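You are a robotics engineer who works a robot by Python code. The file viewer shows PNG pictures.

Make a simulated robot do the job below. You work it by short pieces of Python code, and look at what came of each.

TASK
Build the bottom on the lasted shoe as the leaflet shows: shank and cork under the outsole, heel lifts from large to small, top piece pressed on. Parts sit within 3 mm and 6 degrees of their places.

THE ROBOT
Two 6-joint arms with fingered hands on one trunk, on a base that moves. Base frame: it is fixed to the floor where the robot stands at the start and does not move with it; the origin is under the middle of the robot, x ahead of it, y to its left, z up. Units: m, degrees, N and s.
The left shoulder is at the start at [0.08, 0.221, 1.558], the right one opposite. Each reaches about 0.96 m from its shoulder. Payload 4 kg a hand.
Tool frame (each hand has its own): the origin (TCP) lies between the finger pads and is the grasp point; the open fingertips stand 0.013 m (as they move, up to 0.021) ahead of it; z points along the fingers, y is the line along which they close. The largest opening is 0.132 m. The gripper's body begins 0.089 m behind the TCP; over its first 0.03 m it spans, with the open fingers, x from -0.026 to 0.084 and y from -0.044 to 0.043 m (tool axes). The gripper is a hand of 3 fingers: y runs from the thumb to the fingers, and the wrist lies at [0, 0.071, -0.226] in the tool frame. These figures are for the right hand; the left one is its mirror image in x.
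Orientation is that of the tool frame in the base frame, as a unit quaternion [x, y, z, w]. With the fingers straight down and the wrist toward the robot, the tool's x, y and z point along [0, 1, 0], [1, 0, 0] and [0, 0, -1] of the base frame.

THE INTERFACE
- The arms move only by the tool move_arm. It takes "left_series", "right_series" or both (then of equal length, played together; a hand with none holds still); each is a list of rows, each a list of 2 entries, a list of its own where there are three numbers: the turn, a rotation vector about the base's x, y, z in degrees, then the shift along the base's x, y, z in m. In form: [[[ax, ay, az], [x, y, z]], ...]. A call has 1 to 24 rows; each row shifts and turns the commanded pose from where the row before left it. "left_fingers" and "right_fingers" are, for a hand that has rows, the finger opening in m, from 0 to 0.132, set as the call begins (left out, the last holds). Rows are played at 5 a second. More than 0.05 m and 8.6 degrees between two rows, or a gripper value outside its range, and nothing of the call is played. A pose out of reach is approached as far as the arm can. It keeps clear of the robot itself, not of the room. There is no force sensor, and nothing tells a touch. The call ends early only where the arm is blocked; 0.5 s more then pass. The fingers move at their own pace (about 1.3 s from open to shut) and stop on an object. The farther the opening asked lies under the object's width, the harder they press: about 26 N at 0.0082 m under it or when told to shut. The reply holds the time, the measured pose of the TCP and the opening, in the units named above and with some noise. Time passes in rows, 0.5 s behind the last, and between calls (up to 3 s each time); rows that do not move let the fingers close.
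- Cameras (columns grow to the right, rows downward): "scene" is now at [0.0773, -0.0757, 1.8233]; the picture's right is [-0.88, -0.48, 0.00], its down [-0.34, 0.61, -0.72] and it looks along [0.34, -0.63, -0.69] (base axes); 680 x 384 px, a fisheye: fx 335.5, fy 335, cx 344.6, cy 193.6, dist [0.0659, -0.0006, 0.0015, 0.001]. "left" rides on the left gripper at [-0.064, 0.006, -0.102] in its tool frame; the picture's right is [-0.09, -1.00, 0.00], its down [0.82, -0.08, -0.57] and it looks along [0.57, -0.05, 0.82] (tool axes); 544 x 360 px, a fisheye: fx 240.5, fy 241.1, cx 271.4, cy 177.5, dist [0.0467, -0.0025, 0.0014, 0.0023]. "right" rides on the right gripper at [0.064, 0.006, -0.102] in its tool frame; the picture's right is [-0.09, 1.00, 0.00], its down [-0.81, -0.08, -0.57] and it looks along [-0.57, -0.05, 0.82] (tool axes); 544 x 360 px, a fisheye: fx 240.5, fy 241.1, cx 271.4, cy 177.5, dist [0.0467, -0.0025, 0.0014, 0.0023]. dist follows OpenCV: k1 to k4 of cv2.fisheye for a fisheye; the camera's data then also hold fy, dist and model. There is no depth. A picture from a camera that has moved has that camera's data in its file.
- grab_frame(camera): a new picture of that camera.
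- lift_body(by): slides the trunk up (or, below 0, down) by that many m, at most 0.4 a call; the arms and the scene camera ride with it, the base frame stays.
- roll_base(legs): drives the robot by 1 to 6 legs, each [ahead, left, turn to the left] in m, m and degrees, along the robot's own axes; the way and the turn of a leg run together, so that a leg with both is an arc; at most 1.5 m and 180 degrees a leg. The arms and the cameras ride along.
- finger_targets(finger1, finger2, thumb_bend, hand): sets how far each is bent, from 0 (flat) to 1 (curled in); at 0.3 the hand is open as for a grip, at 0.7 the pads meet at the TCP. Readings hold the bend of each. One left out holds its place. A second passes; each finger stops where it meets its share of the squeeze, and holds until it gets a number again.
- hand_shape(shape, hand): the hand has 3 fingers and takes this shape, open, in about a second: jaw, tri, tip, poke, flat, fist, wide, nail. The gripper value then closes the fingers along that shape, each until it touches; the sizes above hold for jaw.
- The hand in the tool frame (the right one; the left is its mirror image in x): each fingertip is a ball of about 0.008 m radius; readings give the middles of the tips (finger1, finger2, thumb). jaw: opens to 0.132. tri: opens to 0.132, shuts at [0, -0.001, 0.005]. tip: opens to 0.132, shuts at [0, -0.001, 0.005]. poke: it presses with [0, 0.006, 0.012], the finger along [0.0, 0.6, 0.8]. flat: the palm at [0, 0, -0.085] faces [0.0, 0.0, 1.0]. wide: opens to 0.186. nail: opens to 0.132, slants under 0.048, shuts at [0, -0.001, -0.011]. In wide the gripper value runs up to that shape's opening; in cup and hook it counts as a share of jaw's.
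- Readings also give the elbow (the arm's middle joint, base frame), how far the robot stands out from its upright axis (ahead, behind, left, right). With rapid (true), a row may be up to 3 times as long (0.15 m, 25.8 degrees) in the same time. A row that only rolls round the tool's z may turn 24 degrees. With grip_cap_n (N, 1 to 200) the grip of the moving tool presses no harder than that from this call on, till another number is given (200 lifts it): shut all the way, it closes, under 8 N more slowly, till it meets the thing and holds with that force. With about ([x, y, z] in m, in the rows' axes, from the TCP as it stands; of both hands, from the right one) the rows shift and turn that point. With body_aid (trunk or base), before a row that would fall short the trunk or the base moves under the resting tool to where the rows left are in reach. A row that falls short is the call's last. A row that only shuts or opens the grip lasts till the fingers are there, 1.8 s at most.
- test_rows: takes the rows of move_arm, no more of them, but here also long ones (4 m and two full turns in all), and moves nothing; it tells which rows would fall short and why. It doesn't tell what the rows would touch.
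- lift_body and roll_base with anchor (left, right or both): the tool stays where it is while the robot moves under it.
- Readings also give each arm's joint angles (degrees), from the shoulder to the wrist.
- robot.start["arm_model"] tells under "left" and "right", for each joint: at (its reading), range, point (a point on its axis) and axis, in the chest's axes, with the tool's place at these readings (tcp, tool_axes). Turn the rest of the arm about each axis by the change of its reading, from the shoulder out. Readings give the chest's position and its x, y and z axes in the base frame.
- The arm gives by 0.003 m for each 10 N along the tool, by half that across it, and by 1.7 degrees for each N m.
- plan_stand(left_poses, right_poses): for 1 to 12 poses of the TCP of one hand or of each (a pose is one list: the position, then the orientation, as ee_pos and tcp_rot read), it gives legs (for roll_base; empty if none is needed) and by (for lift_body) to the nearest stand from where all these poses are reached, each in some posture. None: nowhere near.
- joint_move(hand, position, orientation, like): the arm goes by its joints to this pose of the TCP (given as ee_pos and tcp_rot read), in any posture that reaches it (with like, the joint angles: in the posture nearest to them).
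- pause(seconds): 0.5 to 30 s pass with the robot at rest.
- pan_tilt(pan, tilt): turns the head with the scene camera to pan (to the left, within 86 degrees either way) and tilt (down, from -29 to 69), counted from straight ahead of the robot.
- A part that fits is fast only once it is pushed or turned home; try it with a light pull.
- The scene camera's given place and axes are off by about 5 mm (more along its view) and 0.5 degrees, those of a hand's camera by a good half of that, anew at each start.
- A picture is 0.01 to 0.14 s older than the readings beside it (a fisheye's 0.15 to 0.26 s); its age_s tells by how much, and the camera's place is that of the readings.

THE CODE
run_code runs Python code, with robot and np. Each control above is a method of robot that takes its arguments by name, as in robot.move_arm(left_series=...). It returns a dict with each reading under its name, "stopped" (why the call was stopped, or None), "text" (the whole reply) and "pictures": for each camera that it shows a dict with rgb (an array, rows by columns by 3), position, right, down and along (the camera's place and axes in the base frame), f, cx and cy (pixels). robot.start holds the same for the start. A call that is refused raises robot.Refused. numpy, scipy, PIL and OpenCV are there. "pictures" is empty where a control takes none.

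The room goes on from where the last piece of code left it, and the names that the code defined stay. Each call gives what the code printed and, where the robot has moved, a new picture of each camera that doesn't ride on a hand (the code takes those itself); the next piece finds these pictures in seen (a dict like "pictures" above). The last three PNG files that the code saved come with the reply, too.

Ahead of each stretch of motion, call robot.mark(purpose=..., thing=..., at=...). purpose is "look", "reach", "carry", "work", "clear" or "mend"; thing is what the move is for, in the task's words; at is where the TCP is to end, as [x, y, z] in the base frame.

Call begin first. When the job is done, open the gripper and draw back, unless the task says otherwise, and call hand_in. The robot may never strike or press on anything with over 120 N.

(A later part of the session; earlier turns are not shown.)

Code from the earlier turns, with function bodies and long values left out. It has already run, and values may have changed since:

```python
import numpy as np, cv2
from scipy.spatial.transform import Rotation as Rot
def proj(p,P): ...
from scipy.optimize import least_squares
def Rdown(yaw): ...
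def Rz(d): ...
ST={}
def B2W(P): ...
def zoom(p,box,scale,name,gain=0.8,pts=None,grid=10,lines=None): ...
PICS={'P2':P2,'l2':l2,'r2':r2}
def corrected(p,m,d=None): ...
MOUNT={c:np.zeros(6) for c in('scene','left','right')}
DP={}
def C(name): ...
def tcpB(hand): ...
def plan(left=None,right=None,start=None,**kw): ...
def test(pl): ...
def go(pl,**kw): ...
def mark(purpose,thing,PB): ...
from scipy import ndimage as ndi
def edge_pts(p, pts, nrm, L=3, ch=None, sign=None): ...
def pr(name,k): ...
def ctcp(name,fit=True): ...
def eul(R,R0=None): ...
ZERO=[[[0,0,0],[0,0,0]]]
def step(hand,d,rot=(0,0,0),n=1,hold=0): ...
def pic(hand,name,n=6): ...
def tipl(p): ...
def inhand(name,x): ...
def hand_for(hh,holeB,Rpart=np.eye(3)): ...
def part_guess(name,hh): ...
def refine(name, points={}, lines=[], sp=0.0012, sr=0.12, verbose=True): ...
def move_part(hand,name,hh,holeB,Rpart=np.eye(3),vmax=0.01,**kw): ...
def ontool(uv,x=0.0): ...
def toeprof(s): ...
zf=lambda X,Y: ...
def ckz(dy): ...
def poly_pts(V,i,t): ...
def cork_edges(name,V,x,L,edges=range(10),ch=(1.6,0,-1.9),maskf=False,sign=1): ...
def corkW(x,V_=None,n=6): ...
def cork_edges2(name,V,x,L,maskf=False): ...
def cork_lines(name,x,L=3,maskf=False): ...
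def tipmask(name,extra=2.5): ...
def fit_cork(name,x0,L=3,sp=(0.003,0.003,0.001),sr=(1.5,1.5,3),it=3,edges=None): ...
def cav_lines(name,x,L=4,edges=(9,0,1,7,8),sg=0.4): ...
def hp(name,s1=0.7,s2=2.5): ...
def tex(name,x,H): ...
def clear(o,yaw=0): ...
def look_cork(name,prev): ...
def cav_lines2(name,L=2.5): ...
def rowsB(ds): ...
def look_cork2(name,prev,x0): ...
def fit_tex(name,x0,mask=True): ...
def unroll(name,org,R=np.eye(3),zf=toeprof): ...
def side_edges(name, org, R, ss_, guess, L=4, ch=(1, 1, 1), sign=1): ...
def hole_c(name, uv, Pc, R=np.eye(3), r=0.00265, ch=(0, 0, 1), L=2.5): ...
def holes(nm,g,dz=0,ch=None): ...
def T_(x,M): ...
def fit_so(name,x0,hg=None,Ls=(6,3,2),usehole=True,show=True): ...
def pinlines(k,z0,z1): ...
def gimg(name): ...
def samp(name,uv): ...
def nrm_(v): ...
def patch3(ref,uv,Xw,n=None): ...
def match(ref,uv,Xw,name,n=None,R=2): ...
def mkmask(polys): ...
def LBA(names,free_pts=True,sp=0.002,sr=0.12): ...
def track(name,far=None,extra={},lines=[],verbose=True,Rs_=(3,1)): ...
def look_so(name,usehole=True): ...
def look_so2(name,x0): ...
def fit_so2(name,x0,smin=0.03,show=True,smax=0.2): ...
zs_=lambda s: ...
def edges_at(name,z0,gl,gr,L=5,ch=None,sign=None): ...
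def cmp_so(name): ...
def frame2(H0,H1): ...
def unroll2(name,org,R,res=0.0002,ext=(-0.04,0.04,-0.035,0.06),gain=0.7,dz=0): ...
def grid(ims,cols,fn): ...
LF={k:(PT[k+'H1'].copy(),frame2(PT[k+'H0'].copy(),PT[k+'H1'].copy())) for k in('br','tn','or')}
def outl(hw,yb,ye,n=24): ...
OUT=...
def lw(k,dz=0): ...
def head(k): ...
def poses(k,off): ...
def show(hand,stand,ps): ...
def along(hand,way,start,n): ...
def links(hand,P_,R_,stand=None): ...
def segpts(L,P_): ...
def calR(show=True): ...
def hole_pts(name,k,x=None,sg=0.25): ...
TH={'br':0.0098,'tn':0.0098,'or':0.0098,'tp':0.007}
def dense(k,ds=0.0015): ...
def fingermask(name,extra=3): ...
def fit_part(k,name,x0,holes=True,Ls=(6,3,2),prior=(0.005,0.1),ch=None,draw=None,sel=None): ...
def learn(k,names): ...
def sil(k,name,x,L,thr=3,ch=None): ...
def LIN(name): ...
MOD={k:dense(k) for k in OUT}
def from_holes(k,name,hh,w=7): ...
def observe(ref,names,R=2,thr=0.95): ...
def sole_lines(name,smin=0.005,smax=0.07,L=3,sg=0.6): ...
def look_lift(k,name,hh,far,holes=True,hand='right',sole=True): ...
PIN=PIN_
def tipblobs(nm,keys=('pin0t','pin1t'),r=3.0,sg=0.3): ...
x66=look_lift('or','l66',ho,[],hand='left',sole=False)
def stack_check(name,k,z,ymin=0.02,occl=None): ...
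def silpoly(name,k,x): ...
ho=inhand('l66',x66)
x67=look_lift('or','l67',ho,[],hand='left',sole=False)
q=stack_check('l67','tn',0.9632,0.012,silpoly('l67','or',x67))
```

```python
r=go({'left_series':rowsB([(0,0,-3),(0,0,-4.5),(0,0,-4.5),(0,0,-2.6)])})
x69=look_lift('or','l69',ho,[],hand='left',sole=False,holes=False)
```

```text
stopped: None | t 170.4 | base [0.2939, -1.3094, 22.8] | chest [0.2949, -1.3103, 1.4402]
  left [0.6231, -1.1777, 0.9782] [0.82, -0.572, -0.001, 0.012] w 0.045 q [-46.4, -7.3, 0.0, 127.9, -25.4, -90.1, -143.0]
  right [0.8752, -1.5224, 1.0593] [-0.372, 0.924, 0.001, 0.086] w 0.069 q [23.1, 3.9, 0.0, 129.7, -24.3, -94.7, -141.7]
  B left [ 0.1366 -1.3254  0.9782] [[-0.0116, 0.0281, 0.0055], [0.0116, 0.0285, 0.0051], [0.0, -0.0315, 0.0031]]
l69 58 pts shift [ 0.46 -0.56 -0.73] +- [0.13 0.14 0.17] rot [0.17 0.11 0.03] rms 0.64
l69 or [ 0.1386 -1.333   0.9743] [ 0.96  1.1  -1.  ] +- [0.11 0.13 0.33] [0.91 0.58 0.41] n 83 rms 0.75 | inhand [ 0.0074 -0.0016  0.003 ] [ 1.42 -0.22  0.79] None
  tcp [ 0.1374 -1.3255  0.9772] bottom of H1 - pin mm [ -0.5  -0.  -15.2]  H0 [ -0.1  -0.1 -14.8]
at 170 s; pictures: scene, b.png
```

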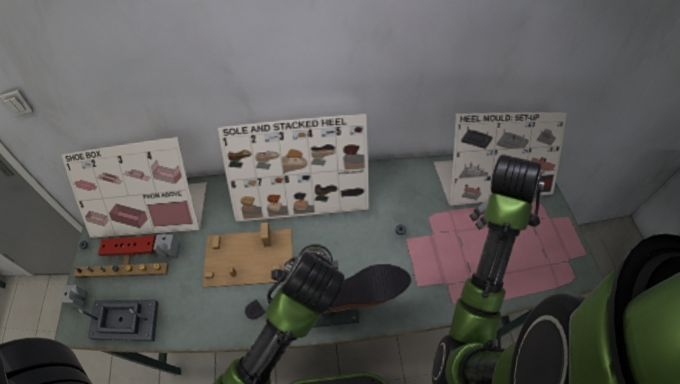

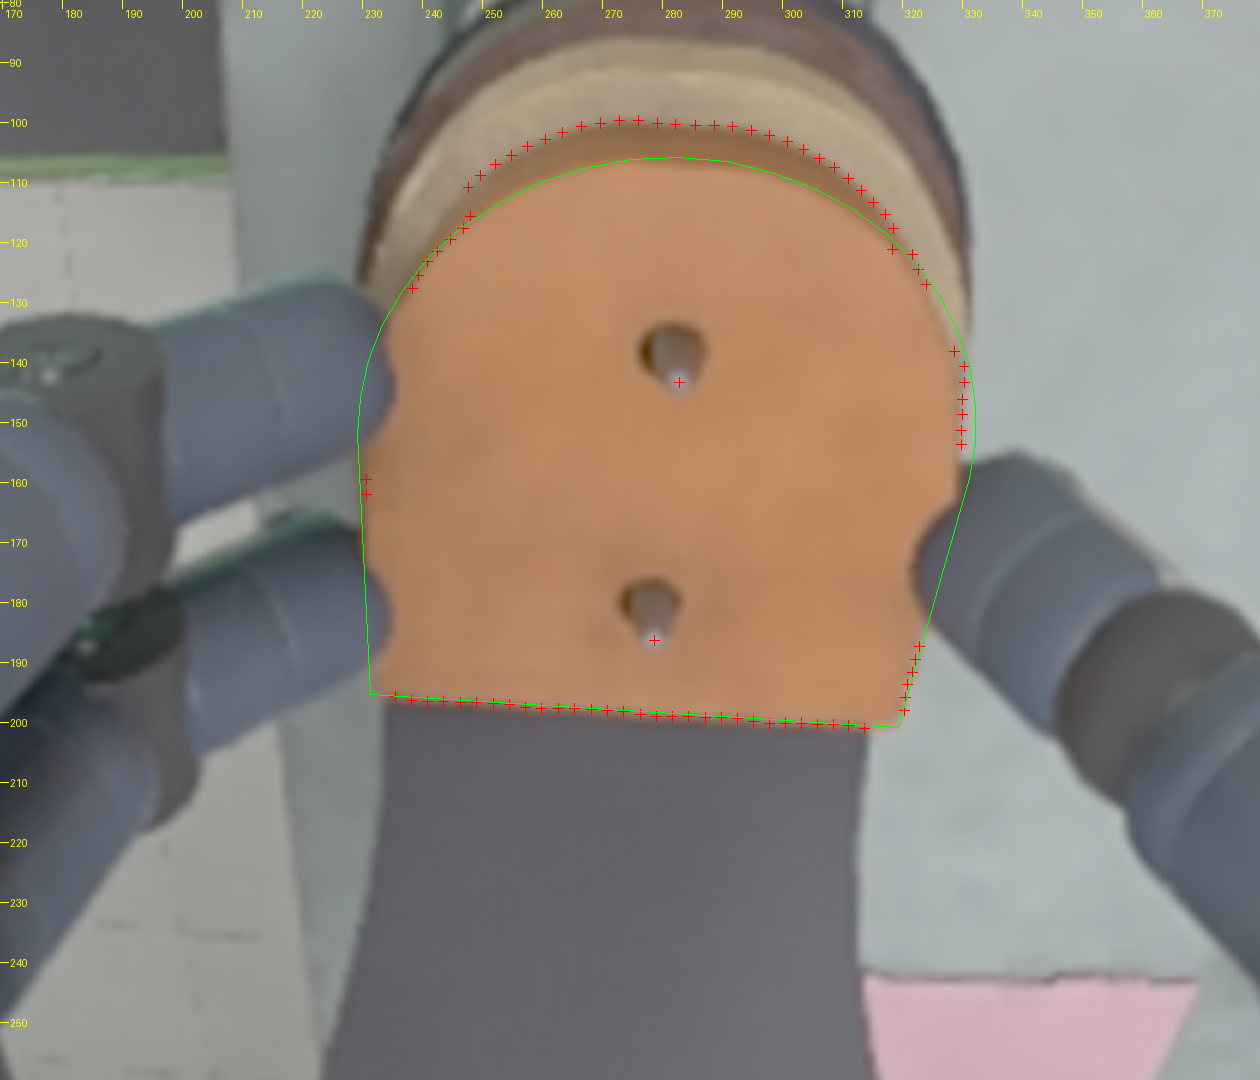

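```python
P0,R0=tcpB('left')
mark('clear','orange heel lift',P0+[0,0.005,0.035])
r=go({'left_series':ZERO*2+rowsB([(0,0,8),(0,1,13),(0,4,14)])},left_fingers=0.062)
p=pic('left','l70',8); track('l70',far=[])
x70=fit_part('or','l70',np.r_[PIN[:2],0.9735,0,0,0],holes=False,Ls=(1.5,1.5),draw='b.png')
print({k:(pr('l70',k)-uv).round(2).tolist() for k,(uv,sg) in tipblobs('l70',r=2.5).items()})
GP=LF['tp'][0]+LF['tp'][1]@np.array([0,0.0075,0]); GP[2]=0.8128; Rp=Rdown(head('tp')-90); print(GP)
pl=plan(left=[((0.145,-1.25,1.015),Rdown(190)),((0.16,-1.17,0.96),Rdown(205)),(GP+[0,0,0.05],Rp)],vmax=0.035); test(pl)
for P_ in(GP,GP+[0,0,0.05]): print(links('left',P_,Rp).round(3))
```

```text
stopped: None | t 172.9 | base [0.2939, -1.3095, 22.8] | chest [0.2956, -1.3102, 1.44]
  left [0.6217, -1.1737, 1.0108] [0.817, -0.576, -0.005, 0.015] w 0.0618 q [-45.4, -5.1, 0.0, 132.0, -24.4, -95.7, -146.8]
  right [0.8756, -1.5224, 1.059] [-0.372, 0.924, 0.001, 0.086] w 0.069 q [23.1, 3.9, 0.0, 129.8, -24.3, -94.7, -141.7]
  B left [ 0.1368 -1.3211  1.0108] [[-0.0119, 0.0398, 0.0056], [0.0115, 0.0394, 0.0051], [0.0, -0.0405, 0.0042]]
l70 60 pts shift [-0.29 -0.24 -2.37] +- [0.12 0.14 0.16] rot [ 0.02 -0.01  0.05] rms 0.53
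l70 or [ 0.139  -1.3328  0.9746] [ 1.14  1.66 -1.4 ] +- [0.07 0.12 0.27] [0.85 0.69 0.37] n 117 rms 0.54 | inhand [ 0.0119 -0.0035  0.0336] [ 1.62 -0.01  0.91] None
{'pin0t': [0.1, -0.0], 'pin1t': [0.2, -0.54]}
[ 0.1622 -1.1425  0.8128]
left rows 9 max [6.381 0.041] min margin 10.2 end q [ -18.  -19.    0.  118.  -31.  -73. -128.]
every row is in reach
left fingertips at the last pose, as now bent (base frame): [[0.546, -1.023, 0.856], [0.566, -1.036, 0.856], [0.602, -0.965, 0.857]]
[[-0.145 -1.103  1.544]
 [-0.145 -1.103  1.44 ]
 [-0.179 -1.092  1.334]
 [-0.224 -1.078  1.073]
 [-0.119 -1.111  1.036]
 [ 0.103 -1.18   1.038]
 [ 0.141 -1.156  0.985]]
[[-0.145 -1.103  1.544]
 [-0.145 -1.103  1.44 ]
 [-0.179 -1.092  1.334]
 [-0.225 -1.077  1.073]
 [-0.116 -1.111  1.052]
 [ 0.103 -1.18   1.088]
 [ 0.141 -1.156  1.035]]
at 173 s; pictures: scene, b.png
```

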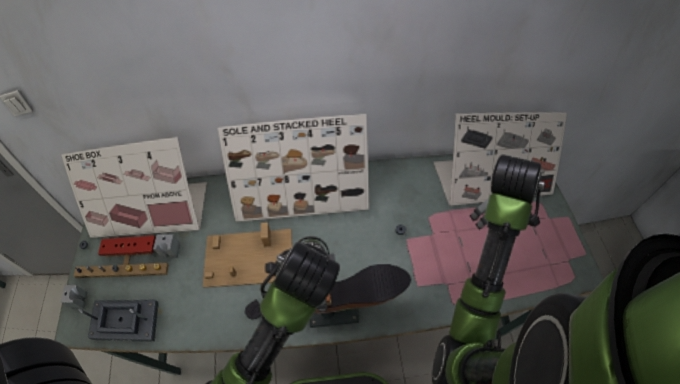

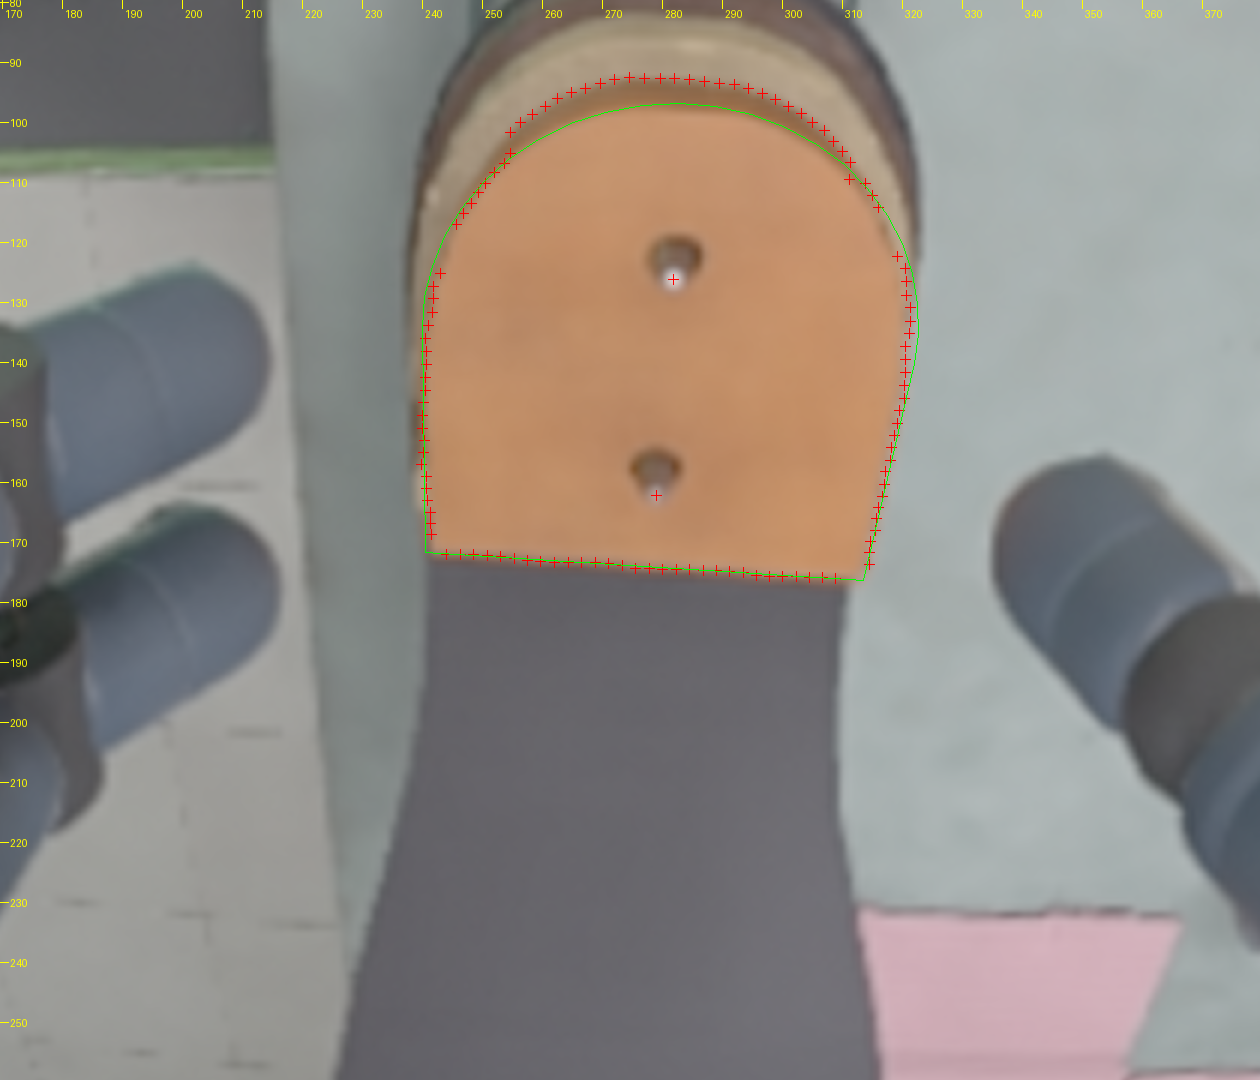

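```python
mark('reach','top piece',GP)
r=go(pl)
p=pic('left','l71',8)
zoom(p,(0,0,544,360),2.5,'a.png',grid=20,pts=[pr('l71',k) for k in ['tpA','tpB','trNR','boltNL']],lines=tipl(p)+[proj(C('l71'),B2W(lw('tp')))])
zoom(p,(215,65,335,180),11,'b.png',gain=0.5)
```

```text
stopped: None | t 175.1 | base [0.2939, -1.3095, 22.8] | chest [0.2953, -1.3099, 1.44]
  left [0.5784, -0.9963, 0.8634] [0.953, -0.304, -0.002, 0.0] w 0.0618 q [-17.9, -19.3, 0.0, 118.3, -30.9, -73.3, -128.0]
  right [0.8755, -1.5221, 1.0591] [-0.372, 0.924, 0.001, 0.085] w 0.069 q [23.1, 4.0, 0.0, 129.7, -24.3, -94.7, -141.7]
  B left [ 0.1631 -1.1404  0.8634] [[-0.0119, 0.0398, 0.0056], [0.0115, 0.0394, 0.0051], [0.0, -0.0405, 0.0042]]
at 175 s; pictures: scene, a.png, b.png
```

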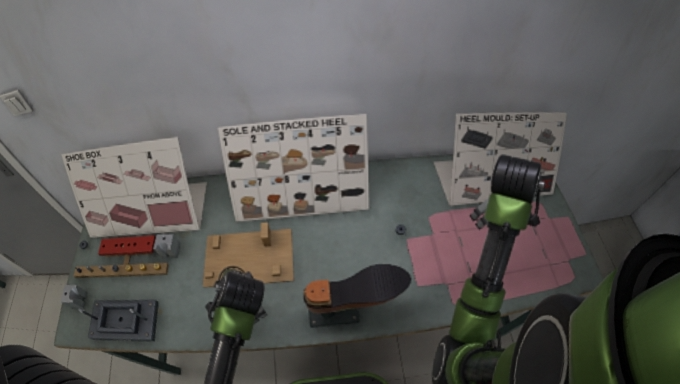

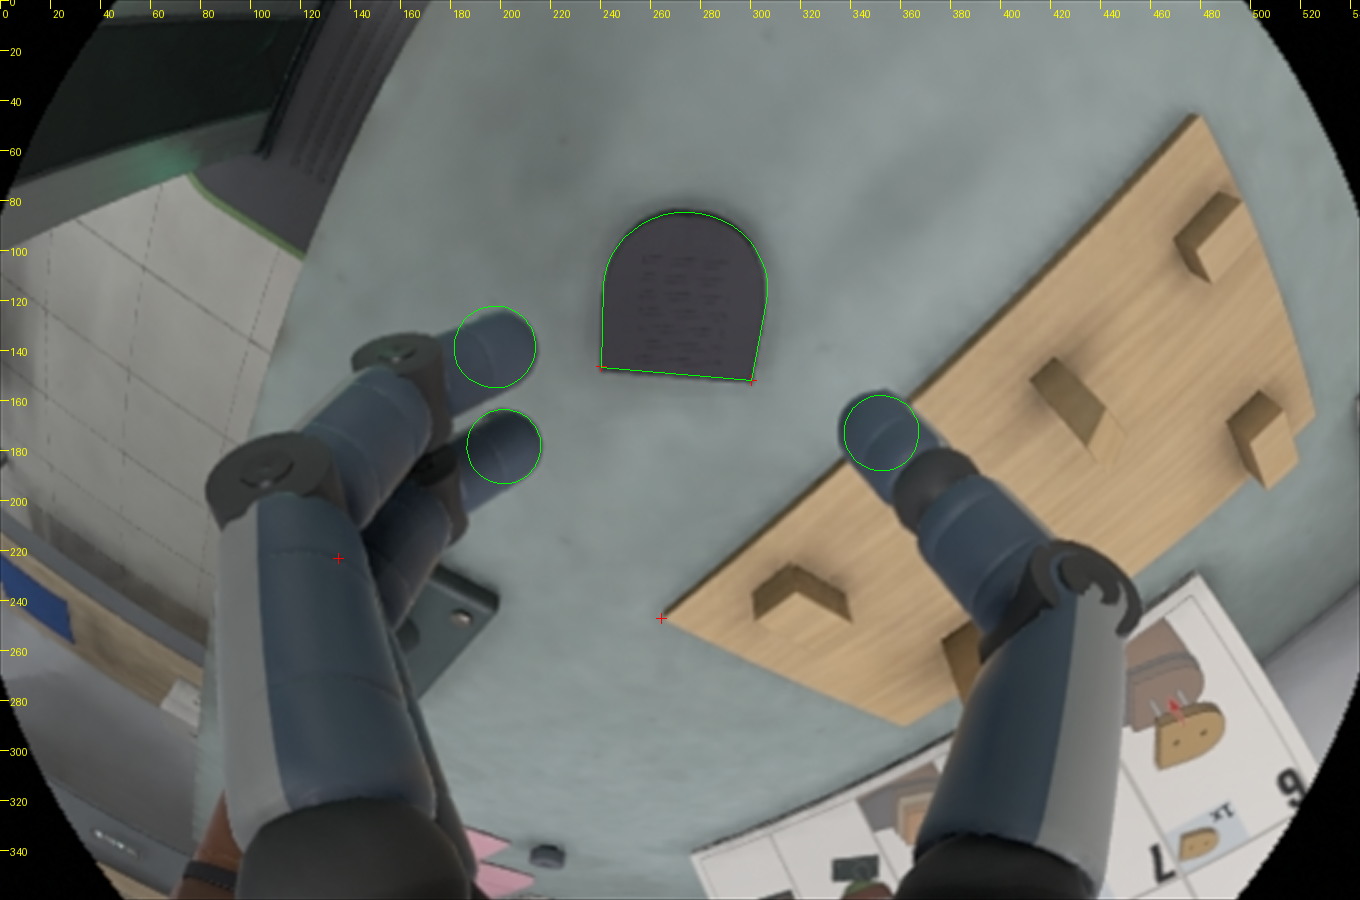

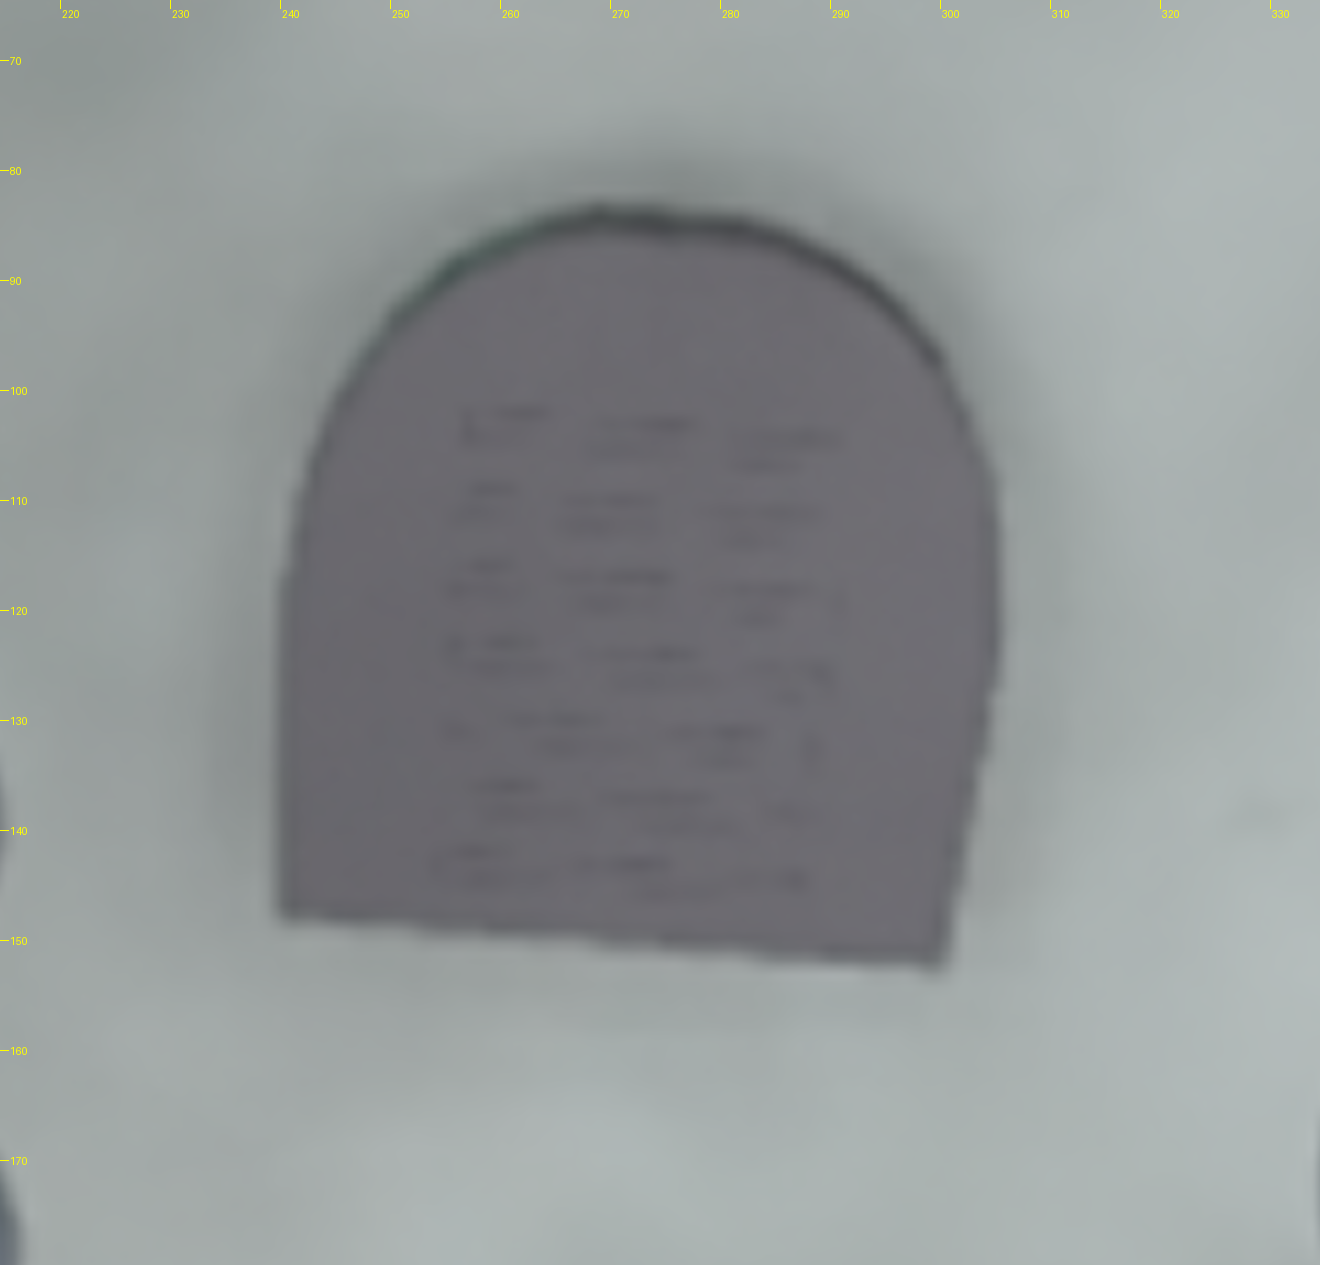

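```python
Ab,Nb=MOD['br']; side=np.abs(Nb[:,1]+1)>0.1; S_=Ab[side][:,:2]
th=np.arctan2(S_[:,1]-0.015,S_[:,0]); th=np.where(th<-np.pi/2,th+2*np.pi,th); rr=np.hypot(S_[:,0],S_[:,1]-0.015); o_=np.argsort(th); tt=np.linspace(th.min(),np.pi/2,50)
rs=(np.interp(tt,th[o_],rr[o_])+np.interp(np.pi-tt,th[o_],rr[o_]))/2; half=np.c_[rs*np.cos(tt),0.015+rs*np.sin(tt)]; hw0=half[:,0].max(); ye0=half[:,1].max(); print(hw0,ye0,half[0])
TPL=np.vstack([half,half[-2::-1]*[-1,1]]); TPL=np.c_[TPL[:,0]/hw0,(TPL[:,1]+0.016)/(ye0+0.016)]; nb=26; TPL=np.vstack([TPL,np.c_[np.linspace(-0.9,0.9,nb),np.zeros(nb)]])
def shape(hw,yb,ye):
    A=np.c_[TPL[:,0]*hw,yb+TPL[:,1]*(ye-yb),0*TPL[:,0]]; d=np.gradient(ndi.gaussian_filter1d(A[:-nb],1,axis=0,mode='nearest'),axis=0); d/=np.linalg.norm(d,axis=1)[:,None]
    return A,np.vstack([np.c_[d[:,1],-d[:,0],0*d[:,0]],np.tile([0,-1.,0],(nb,1))])
def fit_shape(k,names,v0,free_xy,sps,fixed={}):
    # v: hw,yb,ye,th,dz,dx,dy,dyaw,bias(px)
    v=np.r_[v0,0,0,0,0,0.]; ds={nm:DP.get(nm,np.zeros(6)).copy() for nm in names}; D0={nm:d.copy() for nm,d in ds.items()}; R0=LF[k][1]
    def pose(v): return np.r_[LF[k][0]+R0@np.array([v[5],v[6],v[4]]),Rot.from_matrix(R0@Rz(np.degrees(v[7]))).as_rotvec()]
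    for L in(3,2,1.5):
        MOD['tmp']=shape(*v[:3]); TH['tmp']=v[3]; E={}
        for nm in names:
            DP[nm]=ds[nm]; A,q,n,ok=sil('tmp',nm,pose(v),L); E[nm]=(A[:,2]<0,q,n,ok)
        def f(z):
            v=z[:9]; A=shape(*v[:3])[0]; x=pose(v); res=[np.array([(v[3]-v0[3])/0.001,v[4]/0.002,v[5]/0.003,v[6]/(0.003 if free_xy else 1e-5),v[7]/0.03,v[8]/0.3])]
            if free_xy: res.append(np.array([(v[1]-v0[1])/1e-5]))
            for j,nm in enumerate(names):
                d=z[9+6*j:15+6*j]; c=corrected(PICS[nm],MOUNT[PICS[nm]['cam']],d); bot,q,n,ok=E[nm]; B=A.copy(); B[bot,2]=-v[3]
                res+=[(d-D0[nm])/np.r_[[sps[j]]*3,[np.radians(0.08)]*3],(((proj(c,B2W(T_(x,B[ok])))-q[ok])*n[ok]).sum(1)+v[8])/0.7]
                if not free_xy:
                    for key,(uv,sg) in HP[nm].items(): res.append((proj(c,B2W(T_(x,[[0,0.024 if key[-1]=='0' else 0,0]])))[0]-uv)/0.12)
            return np.concatenate(res)
        s=least_squares(f,np.r_[v,np.concatenate([ds[nm] for nm in names])],x_scale=np.r_[[0.001]*8,0.3,[0.001]*(6*len(names))],loss='soft_l1'); v=s.x[:9]; ds={nm:s.x[9+6*j:15+6*j] for j,nm in enumerate(names)}
    sd=np.sqrt(np.diag(np.linalg.inv(s.jac.T@s.jac)))[:9]
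    for nm in names: DP[nm]=ds[nm]
    print(k,'hw,yb,ye,th,dz,dx,dy mm',(v[:7]*1000).round(2),'yaw',np.degrees(v[7]).round(2),'bias',v[8].round(2),'+-',(sd[:7]*1000).round(2),'top z',pose(v)[2].round(4)); return v,pose(v)
HP={nm:hole_pts(nm,k) for k,ns in(('br',['r4','r5','r6']),('tn',['r15','r16']),('or',['l62','l63','l64','r5','r6'])) for nm in ns if k!='or' or nm[0]=='l'}; print()
vb,_=fit_shape('br',['r4','r5','r6'],[0.0295,-0.016,0.0459,0.010],False,[0.0005]*3)
vt,_=fit_shape('tn',['r15','r16'],[0.027,-0.0146,0.0426,0.010],False,[0.0008]*2)
vo,_=fit_shape('or',['l62','l63','l64'],[0.0248,-0.0126,0.0394,0.010],False,[0.0008]*3)
vp,xp0=fit_shape('tp',['l71','l29','l30','l32','l43','l44','r14','r23'],[0.0226,-0.011,0.0365,0.007],True,[0.0012,0.0005,0.0004,0.001,0.0005,0.0005,0.0004,0.0004])
```

```text
0.02952974346703007 0.045917909219920255 [ 0.0289 -0.0137]
brH0 4.65 brH1 4.84 brH0 4.72 brH1 4.71 brH0 4.89 brH1 4.87 tnH0 4.75 tnH1 4.82 tnH0 4.79 tnH1 4.96 orH0 5.0 orH1 4.63 orH0 5.1 orH1 4.9 orH0 5.07 orH1 5.12 
br hw,yb,ye,th,dz,dx,dy mm [ 29.51 -15.88  45.79  10.1    0.18  -0.19  -0.  ] yaw -0.59 bias 0.0 +- [0.18 0.3  0.26 0.75 0.44 0.31 0.01] top z 0.8085
tn hw,yb,ye,th,dz,dx,dy mm [ 27.17 -10.88  42.71  20.48  -0.03  -0.     0.  ] yaw -0.08 bias -0.44 +- [0.41 0.68 0.55 1.94 0.89 0.58 0.01] top z 0.8075
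or hw,yb,ye,th,dz,dx,dy mm [ 24.84 -12.69  38.2   13.89  -0.18   0.01  -0.  ] yaw -0.03 bias -0.12 +- [0.2  0.26 0.3  0.87 0.61 0.47 0.01] top z 0.8085
tp hw,yb,ye,th,dz,dx,dy mm [ 22.93 -11.    37.16   7.02   1.17  -0.53   0.51] yaw 0.49 bias -0.03 +- [0.14 0.01 0.27 0.21 0.48 0.41 0.32] top z 0.8052
at 175 s; pictures: none, as the robot has not moved
```

```python
Rx_=Rot.from_rotvec(xp0[3:]).as_matrix(); LF['tp']=(xp0[:3]+Rx_@np.array([0,0.00035,0]),Rx_); MOD['tp']=shape(0.0229,-0.01135,0.0368); TH['tp']=0.007
A_,_=MOD['tp']; OUT['tp']=np.vstack([[A_[0,0],-0.01135,0],A_[:-nb],[-A_[0,0],-0.01135,0],[A_[0,0],-0.01135,0]])
xp0=np.r_[LF['tp'][0],xp0[3:]]
def cam_on(k,name,x,sp=0.0015):
    for L in(5,3,2):
        A,q,n,ok=sil(k,name,x,L); refine(name,{},[(T_(x,A[ok]),q[ok],n[ok],0.6)],sp=sp,verbose=L==2)
    P,R=ctcp(name); loc=(P-x[:3])@Rot.from_rotvec(x[3:]).as_matrix(); print(P,loc); return P,R,loc
P,R,loc=cam_on('tp','l71',xp0)
GP=LF['tp'][0]+LF['tp'][1]@np.array([0,0.0075,0]); GP[2]=0.8130; Rp=Rdown(head('tp')-90)
r=go(plan(left=[(GP,Rp)],start={'left':(P,R)},vmax=0.015),left_fingers=0.057)
p=pic('left','l72',8); P,R,loc=cam_on('tp','l72',xp0); print(eul(R,Rp))
zoom(p,(160,80,390,250),6,'a.png',gain=0.55,lines=tipl(p)+[proj(C('l72'),B2W(lw('tp')))])
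```

```text
l71 shift B mm [-0.41  0.28 -0.48] +- [0.35 0.34 0.32] rot [0.   0.01 0.03]
    {} [-0.0]
[ 0.1622 -1.1402  0.8627] [0.0018 0.0086 0.0574]
left rows 4 max [0.112 0.017] min margin 29.5 end q [ -18.  -19.    0.  109.  -33.  -66. -122.]
stopped: None | t 176.4 | base [0.2939, -1.3094, 22.8] | chest [0.2947, -1.3093, 1.4405]
  left [0.5768, -0.9988, 0.8146] [0.952, -0.306, -0.001, -0.001] w 0.0575 q [-18.3, -19.3, 0.0, 110.0, -32.7, -66.1, -123.0]
  right [0.8749, -1.5223, 1.0593] [-0.372, 0.924, 0.001, 0.086] w 0.069 q [23.1, 4.0, 0.0, 129.7, -24.3, -94.7, -141.7]
  B left [ 0.1606 -1.1421  0.8146] [[-0.0123, 0.0381, 0.0053], [0.0122, 0.036, 0.0053], [-0.0003, -0.0375, 0.0042]]
l72 shift B mm [ 0.68  0.51 -2.93] +- [0.26 0.25 0.22] rot [-0.   -0.    0.07]
    {} [-0.0]
[ 0.1612 -1.1417  0.8117] [0.0001 0.0079 0.0064]
[ 0.11 -0.02 -0.38]
at 176 s; pictures: scene, a.png
```

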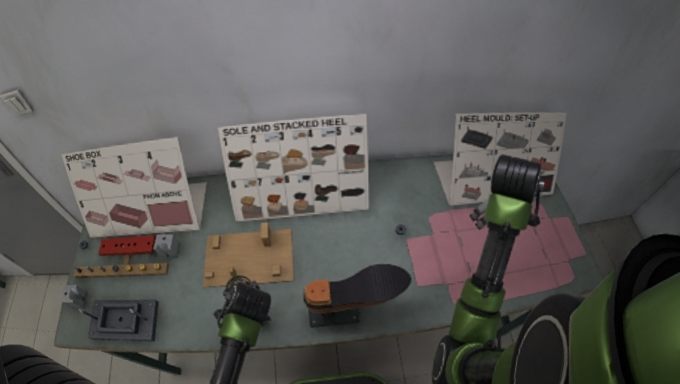

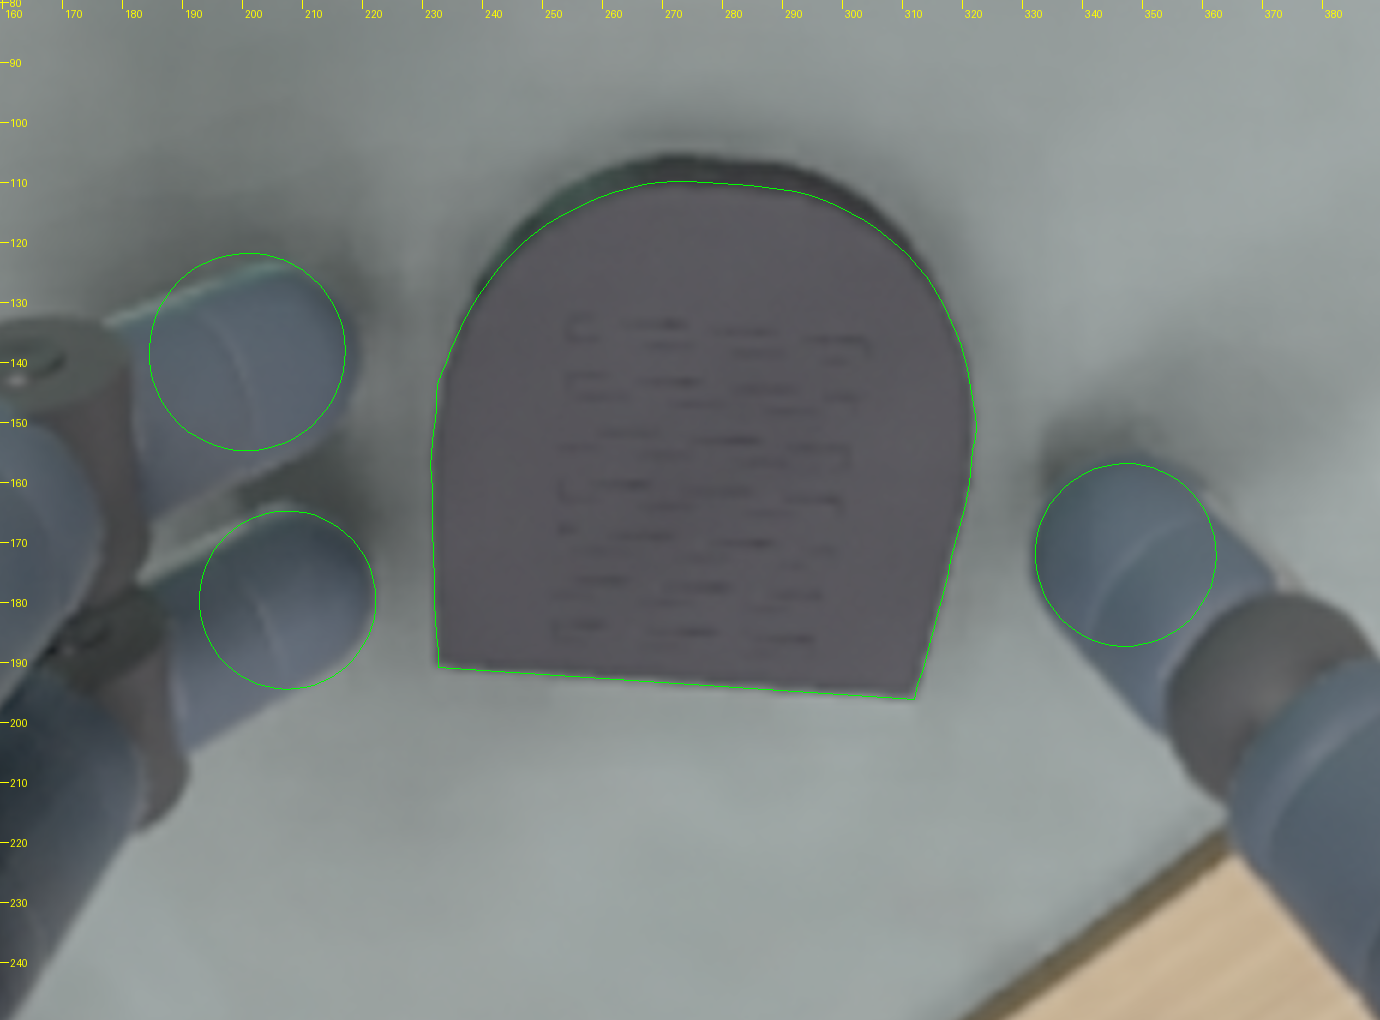

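```python
import inspect
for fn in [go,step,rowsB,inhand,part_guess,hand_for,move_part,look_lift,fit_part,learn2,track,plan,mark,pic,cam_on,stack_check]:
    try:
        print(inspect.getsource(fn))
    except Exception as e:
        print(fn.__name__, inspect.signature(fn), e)
print(xp0, PIN)
print(tcpB('left'))
```

```text
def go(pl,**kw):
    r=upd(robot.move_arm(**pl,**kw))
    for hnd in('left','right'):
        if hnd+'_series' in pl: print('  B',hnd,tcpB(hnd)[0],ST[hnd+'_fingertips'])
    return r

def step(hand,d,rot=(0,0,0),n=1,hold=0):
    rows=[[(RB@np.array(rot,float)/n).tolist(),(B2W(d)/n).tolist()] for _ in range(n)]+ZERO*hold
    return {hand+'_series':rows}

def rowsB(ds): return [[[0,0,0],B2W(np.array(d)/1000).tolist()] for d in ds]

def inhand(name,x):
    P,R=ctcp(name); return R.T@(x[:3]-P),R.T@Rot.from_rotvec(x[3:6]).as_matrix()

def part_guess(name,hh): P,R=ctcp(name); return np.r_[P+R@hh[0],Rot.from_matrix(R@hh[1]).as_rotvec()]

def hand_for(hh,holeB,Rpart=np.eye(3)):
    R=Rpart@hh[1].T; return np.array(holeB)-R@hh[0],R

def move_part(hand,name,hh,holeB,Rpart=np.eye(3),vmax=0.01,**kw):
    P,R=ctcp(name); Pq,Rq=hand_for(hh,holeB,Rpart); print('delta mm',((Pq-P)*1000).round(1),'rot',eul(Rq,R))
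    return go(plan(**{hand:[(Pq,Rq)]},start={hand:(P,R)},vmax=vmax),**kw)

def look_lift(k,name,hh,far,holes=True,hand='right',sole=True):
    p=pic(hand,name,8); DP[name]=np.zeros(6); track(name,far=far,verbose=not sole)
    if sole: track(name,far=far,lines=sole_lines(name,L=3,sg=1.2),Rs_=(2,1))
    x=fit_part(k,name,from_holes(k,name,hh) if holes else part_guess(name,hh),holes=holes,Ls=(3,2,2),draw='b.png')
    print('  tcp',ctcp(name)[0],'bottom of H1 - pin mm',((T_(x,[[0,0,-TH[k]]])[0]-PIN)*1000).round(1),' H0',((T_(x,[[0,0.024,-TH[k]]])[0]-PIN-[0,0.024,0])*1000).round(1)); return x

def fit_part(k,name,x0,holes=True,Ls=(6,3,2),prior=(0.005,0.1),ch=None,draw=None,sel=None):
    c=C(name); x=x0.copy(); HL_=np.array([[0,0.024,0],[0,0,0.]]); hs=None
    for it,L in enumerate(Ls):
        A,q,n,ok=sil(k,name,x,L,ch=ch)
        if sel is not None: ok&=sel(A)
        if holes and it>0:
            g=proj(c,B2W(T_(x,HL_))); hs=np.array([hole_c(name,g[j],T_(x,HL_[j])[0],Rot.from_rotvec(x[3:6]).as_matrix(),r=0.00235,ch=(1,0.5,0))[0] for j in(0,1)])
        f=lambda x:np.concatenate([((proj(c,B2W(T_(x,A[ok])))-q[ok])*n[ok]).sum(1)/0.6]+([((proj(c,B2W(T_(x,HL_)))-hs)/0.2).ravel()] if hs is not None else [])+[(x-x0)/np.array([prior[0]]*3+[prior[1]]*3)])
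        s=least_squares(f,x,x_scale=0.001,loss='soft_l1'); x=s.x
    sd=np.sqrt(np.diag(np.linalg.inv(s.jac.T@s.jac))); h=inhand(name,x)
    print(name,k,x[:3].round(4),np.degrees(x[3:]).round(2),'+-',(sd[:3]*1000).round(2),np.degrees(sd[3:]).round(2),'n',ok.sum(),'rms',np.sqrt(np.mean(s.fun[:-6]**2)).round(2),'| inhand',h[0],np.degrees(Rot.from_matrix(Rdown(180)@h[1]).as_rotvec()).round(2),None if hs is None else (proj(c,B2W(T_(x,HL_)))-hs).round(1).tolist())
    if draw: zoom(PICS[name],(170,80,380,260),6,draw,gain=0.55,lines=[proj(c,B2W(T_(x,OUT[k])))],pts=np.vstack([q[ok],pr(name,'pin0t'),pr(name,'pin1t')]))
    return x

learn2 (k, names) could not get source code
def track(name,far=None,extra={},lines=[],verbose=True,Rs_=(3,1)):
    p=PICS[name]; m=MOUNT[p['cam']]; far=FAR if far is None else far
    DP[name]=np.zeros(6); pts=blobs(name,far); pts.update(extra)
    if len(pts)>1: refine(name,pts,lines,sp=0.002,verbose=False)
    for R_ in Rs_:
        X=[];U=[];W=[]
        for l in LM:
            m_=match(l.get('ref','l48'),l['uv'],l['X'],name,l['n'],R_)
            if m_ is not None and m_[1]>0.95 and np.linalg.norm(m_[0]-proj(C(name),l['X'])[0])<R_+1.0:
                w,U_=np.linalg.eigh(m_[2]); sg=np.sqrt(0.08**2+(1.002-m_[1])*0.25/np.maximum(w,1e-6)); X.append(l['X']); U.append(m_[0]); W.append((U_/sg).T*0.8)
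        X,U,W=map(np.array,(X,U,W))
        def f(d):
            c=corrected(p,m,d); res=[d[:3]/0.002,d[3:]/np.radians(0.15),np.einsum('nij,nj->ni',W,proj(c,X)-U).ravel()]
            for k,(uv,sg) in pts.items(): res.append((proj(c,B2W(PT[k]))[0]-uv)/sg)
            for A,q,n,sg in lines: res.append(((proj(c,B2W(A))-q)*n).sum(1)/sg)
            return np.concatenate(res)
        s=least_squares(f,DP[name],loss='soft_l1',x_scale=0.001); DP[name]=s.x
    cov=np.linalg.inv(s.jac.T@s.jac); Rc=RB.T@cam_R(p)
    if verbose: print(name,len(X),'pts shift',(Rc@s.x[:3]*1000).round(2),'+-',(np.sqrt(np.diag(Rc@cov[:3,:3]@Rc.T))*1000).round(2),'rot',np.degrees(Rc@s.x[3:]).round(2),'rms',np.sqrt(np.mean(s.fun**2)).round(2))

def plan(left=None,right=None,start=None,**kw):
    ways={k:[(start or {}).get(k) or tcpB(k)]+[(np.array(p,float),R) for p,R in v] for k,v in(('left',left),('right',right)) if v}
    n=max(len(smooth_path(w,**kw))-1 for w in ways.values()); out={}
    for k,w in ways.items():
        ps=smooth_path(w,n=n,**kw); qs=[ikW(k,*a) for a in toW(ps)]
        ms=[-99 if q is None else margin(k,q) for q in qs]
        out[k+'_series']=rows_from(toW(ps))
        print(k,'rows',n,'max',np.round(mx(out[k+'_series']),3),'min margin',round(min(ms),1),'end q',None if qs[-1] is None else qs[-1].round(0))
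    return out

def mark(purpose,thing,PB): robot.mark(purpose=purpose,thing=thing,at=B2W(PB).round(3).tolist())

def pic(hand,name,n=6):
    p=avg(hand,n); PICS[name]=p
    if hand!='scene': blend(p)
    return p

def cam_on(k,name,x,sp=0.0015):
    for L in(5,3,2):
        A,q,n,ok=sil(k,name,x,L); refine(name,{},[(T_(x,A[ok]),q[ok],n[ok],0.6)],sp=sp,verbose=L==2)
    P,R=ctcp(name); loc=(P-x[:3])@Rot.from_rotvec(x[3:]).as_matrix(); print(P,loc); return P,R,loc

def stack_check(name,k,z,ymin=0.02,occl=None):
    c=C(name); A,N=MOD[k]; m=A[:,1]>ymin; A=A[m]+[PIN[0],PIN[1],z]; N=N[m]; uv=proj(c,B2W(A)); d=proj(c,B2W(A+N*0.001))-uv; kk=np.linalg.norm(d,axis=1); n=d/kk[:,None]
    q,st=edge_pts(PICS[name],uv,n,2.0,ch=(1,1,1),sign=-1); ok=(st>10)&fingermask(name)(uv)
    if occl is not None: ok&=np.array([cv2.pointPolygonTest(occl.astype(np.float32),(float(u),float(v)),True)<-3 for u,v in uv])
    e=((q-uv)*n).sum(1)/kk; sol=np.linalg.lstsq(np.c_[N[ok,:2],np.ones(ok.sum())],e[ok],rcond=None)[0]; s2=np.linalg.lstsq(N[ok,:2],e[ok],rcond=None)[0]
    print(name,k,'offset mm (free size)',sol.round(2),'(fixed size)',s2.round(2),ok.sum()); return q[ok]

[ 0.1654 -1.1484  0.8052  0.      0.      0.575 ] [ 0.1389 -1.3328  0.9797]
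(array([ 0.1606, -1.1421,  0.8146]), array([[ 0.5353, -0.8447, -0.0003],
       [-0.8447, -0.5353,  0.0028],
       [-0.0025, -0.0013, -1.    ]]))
at 176 s; pictures: none, as the robot has not moved
```

```python
p=pic('left','l72b',6)
from PIL import Image
Image.fromarray(np.clip(PICS['l72']['rgb'],0,255).astype(np.uint8)).resize((1088,720),Image.LANCZOS).save('a.png')
print(inhand('l72',xp0))
print(ST['left_fingertips'], ST.get('left_opening'))
print([k for k in ST])
```

```text
(array([0.0079, 0.0001, 0.0064]), array([[-0.0067, -1.    , -0.0014],
       [-1.    ,  0.0067, -0.0013],
       [ 0.0013,  0.0014, -1.    ]]))
[[-0.0123, 0.0381, 0.0053], [0.0122, 0.036, 0.0053], [-0.0003, -0.0375, 0.0042]] None
['stopped', 'clock', 'left_ee_pos', 'left_tcp_rot', 'left_grip_width', 'left_shape', 'left_bend', 'left_fingertips', 'left_joint angles', 'left_elbow', 'right_ee_pos', 'right_tcp_rot', 'right_grip_width', 'right_shape', 'right_bend', 'right_fingertips', 'right_joint angles', 'right_elbow', "left joints allow a turn about the tool's z of", 'trunk travel left (down, up)', 'robot x, y, heading', 'stands out', 'chest position', 'chest axes', 'head pan, tilt']
at 176 s; pictures: a.png
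```

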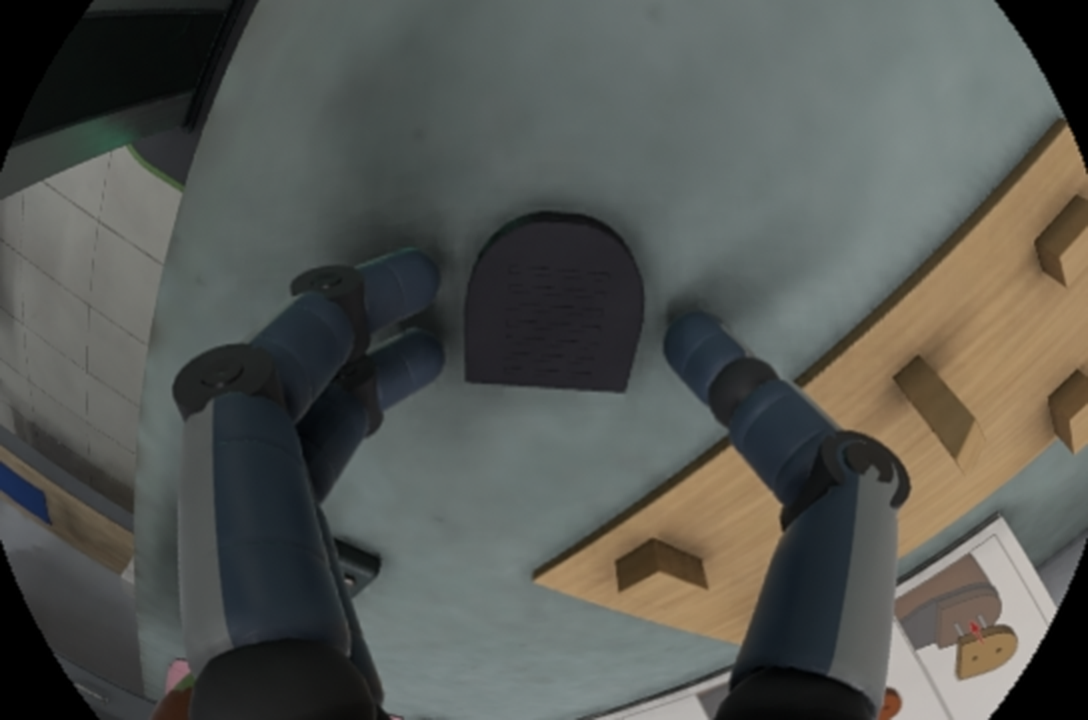

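```python
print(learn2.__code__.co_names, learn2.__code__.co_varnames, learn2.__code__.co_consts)
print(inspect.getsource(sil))
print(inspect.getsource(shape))
x=fit_part('tp','l72',xp0,holes=False,Ls=(3,2,2),draw='b.png')
print(xp0, np.degrees(xp0[3:]))
```

```text
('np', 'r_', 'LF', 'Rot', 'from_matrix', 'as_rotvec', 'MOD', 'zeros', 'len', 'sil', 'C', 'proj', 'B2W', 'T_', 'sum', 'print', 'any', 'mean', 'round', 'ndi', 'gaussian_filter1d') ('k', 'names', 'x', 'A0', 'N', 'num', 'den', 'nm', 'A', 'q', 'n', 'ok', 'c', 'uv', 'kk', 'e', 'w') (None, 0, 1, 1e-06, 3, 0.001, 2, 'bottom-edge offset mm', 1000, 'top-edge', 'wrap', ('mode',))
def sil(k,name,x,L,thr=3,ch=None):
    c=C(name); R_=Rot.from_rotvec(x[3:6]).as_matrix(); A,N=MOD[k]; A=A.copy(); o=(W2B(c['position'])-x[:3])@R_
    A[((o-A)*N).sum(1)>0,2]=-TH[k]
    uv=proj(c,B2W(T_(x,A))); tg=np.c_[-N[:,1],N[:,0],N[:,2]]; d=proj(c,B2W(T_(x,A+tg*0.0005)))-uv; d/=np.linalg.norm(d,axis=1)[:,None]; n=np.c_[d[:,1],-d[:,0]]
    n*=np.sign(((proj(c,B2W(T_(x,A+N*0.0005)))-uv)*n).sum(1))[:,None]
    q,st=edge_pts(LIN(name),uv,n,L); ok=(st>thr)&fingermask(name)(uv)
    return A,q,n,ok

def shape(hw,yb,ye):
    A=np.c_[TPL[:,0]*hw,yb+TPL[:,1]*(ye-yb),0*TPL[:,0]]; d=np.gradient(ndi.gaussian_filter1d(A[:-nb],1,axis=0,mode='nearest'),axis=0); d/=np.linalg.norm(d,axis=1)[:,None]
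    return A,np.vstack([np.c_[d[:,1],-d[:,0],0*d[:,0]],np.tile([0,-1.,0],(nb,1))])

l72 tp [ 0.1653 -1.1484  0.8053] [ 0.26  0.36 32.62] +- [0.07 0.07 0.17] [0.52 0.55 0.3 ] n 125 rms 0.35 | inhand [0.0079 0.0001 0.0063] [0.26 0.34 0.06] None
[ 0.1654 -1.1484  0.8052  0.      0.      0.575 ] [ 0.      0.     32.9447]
at 176 s; pictures: b.png
```

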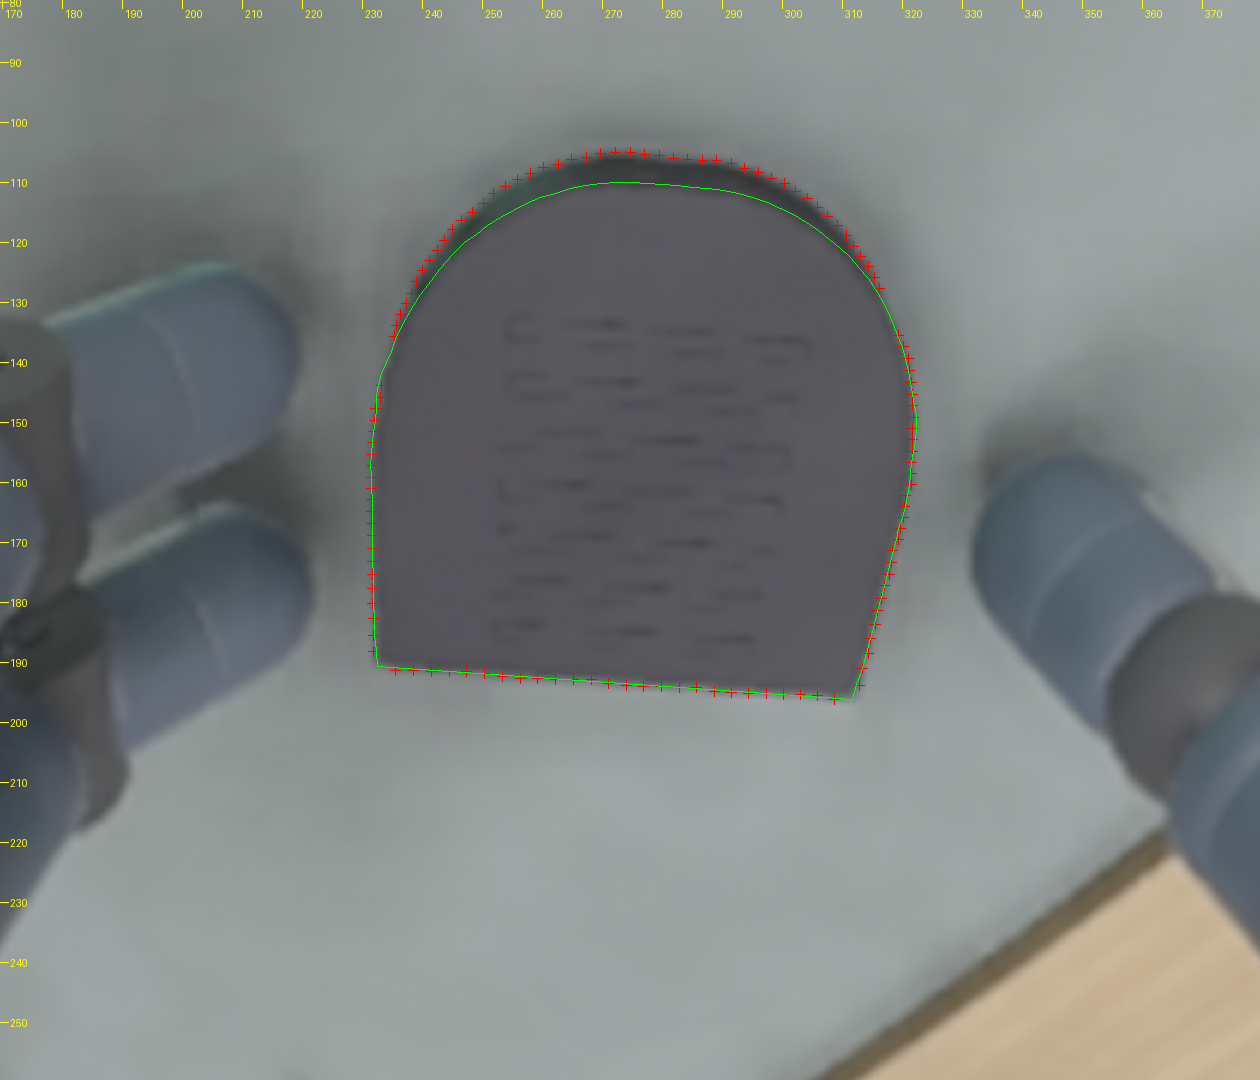

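```python
r=go(step('left',(0,0,0),hold=4),left_fingers=0.0,grip_cap_n=12)
print(r['left_grip_width'])
p=pic('left','l73',6); DP['l73']=DP['l72'].copy()
x=fit_part('tp','l73',xp0,holes=False,Ls=(6,3,2),draw='b.png')
```

```text
stopped: None | t 178.1 | base [0.2939, -1.3095, 22.8] | chest [0.2951, -1.3095, 1.4403]
  left [0.5774, -0.9995, 0.8141] [0.952, -0.305, 0.001, -0.002] w 0.0422 q [-18.5, -19.4, 0.0, 110.0, -32.9, -66.2, -122.5]
  right [0.8754, -1.5225, 1.059] [-0.372, 0.924, 0.001, 0.086] w 0.069 q [23.1, 4.0, 0.0, 129.7, -24.3, -94.7, -141.7]
  B left [ 0.1609 -1.143   0.8141] [[-0.0116, 0.0296, 0.0053], [0.0125, 0.03, 0.005], [-0.0006, -0.029, 0.0048]]
0.0422
l73 tp [ 0.1664 -1.1477  0.8038] [-2.49 -0.71 34.87] +- [0.11 0.09 0.28] [0.97 0.71 0.48] n 96 rms 0.71 | inhand [ 0.0069 -0.0012  0.0077] [-2.47  0.25  2.25] None
at 178 s; pictures: scene, b.png
```

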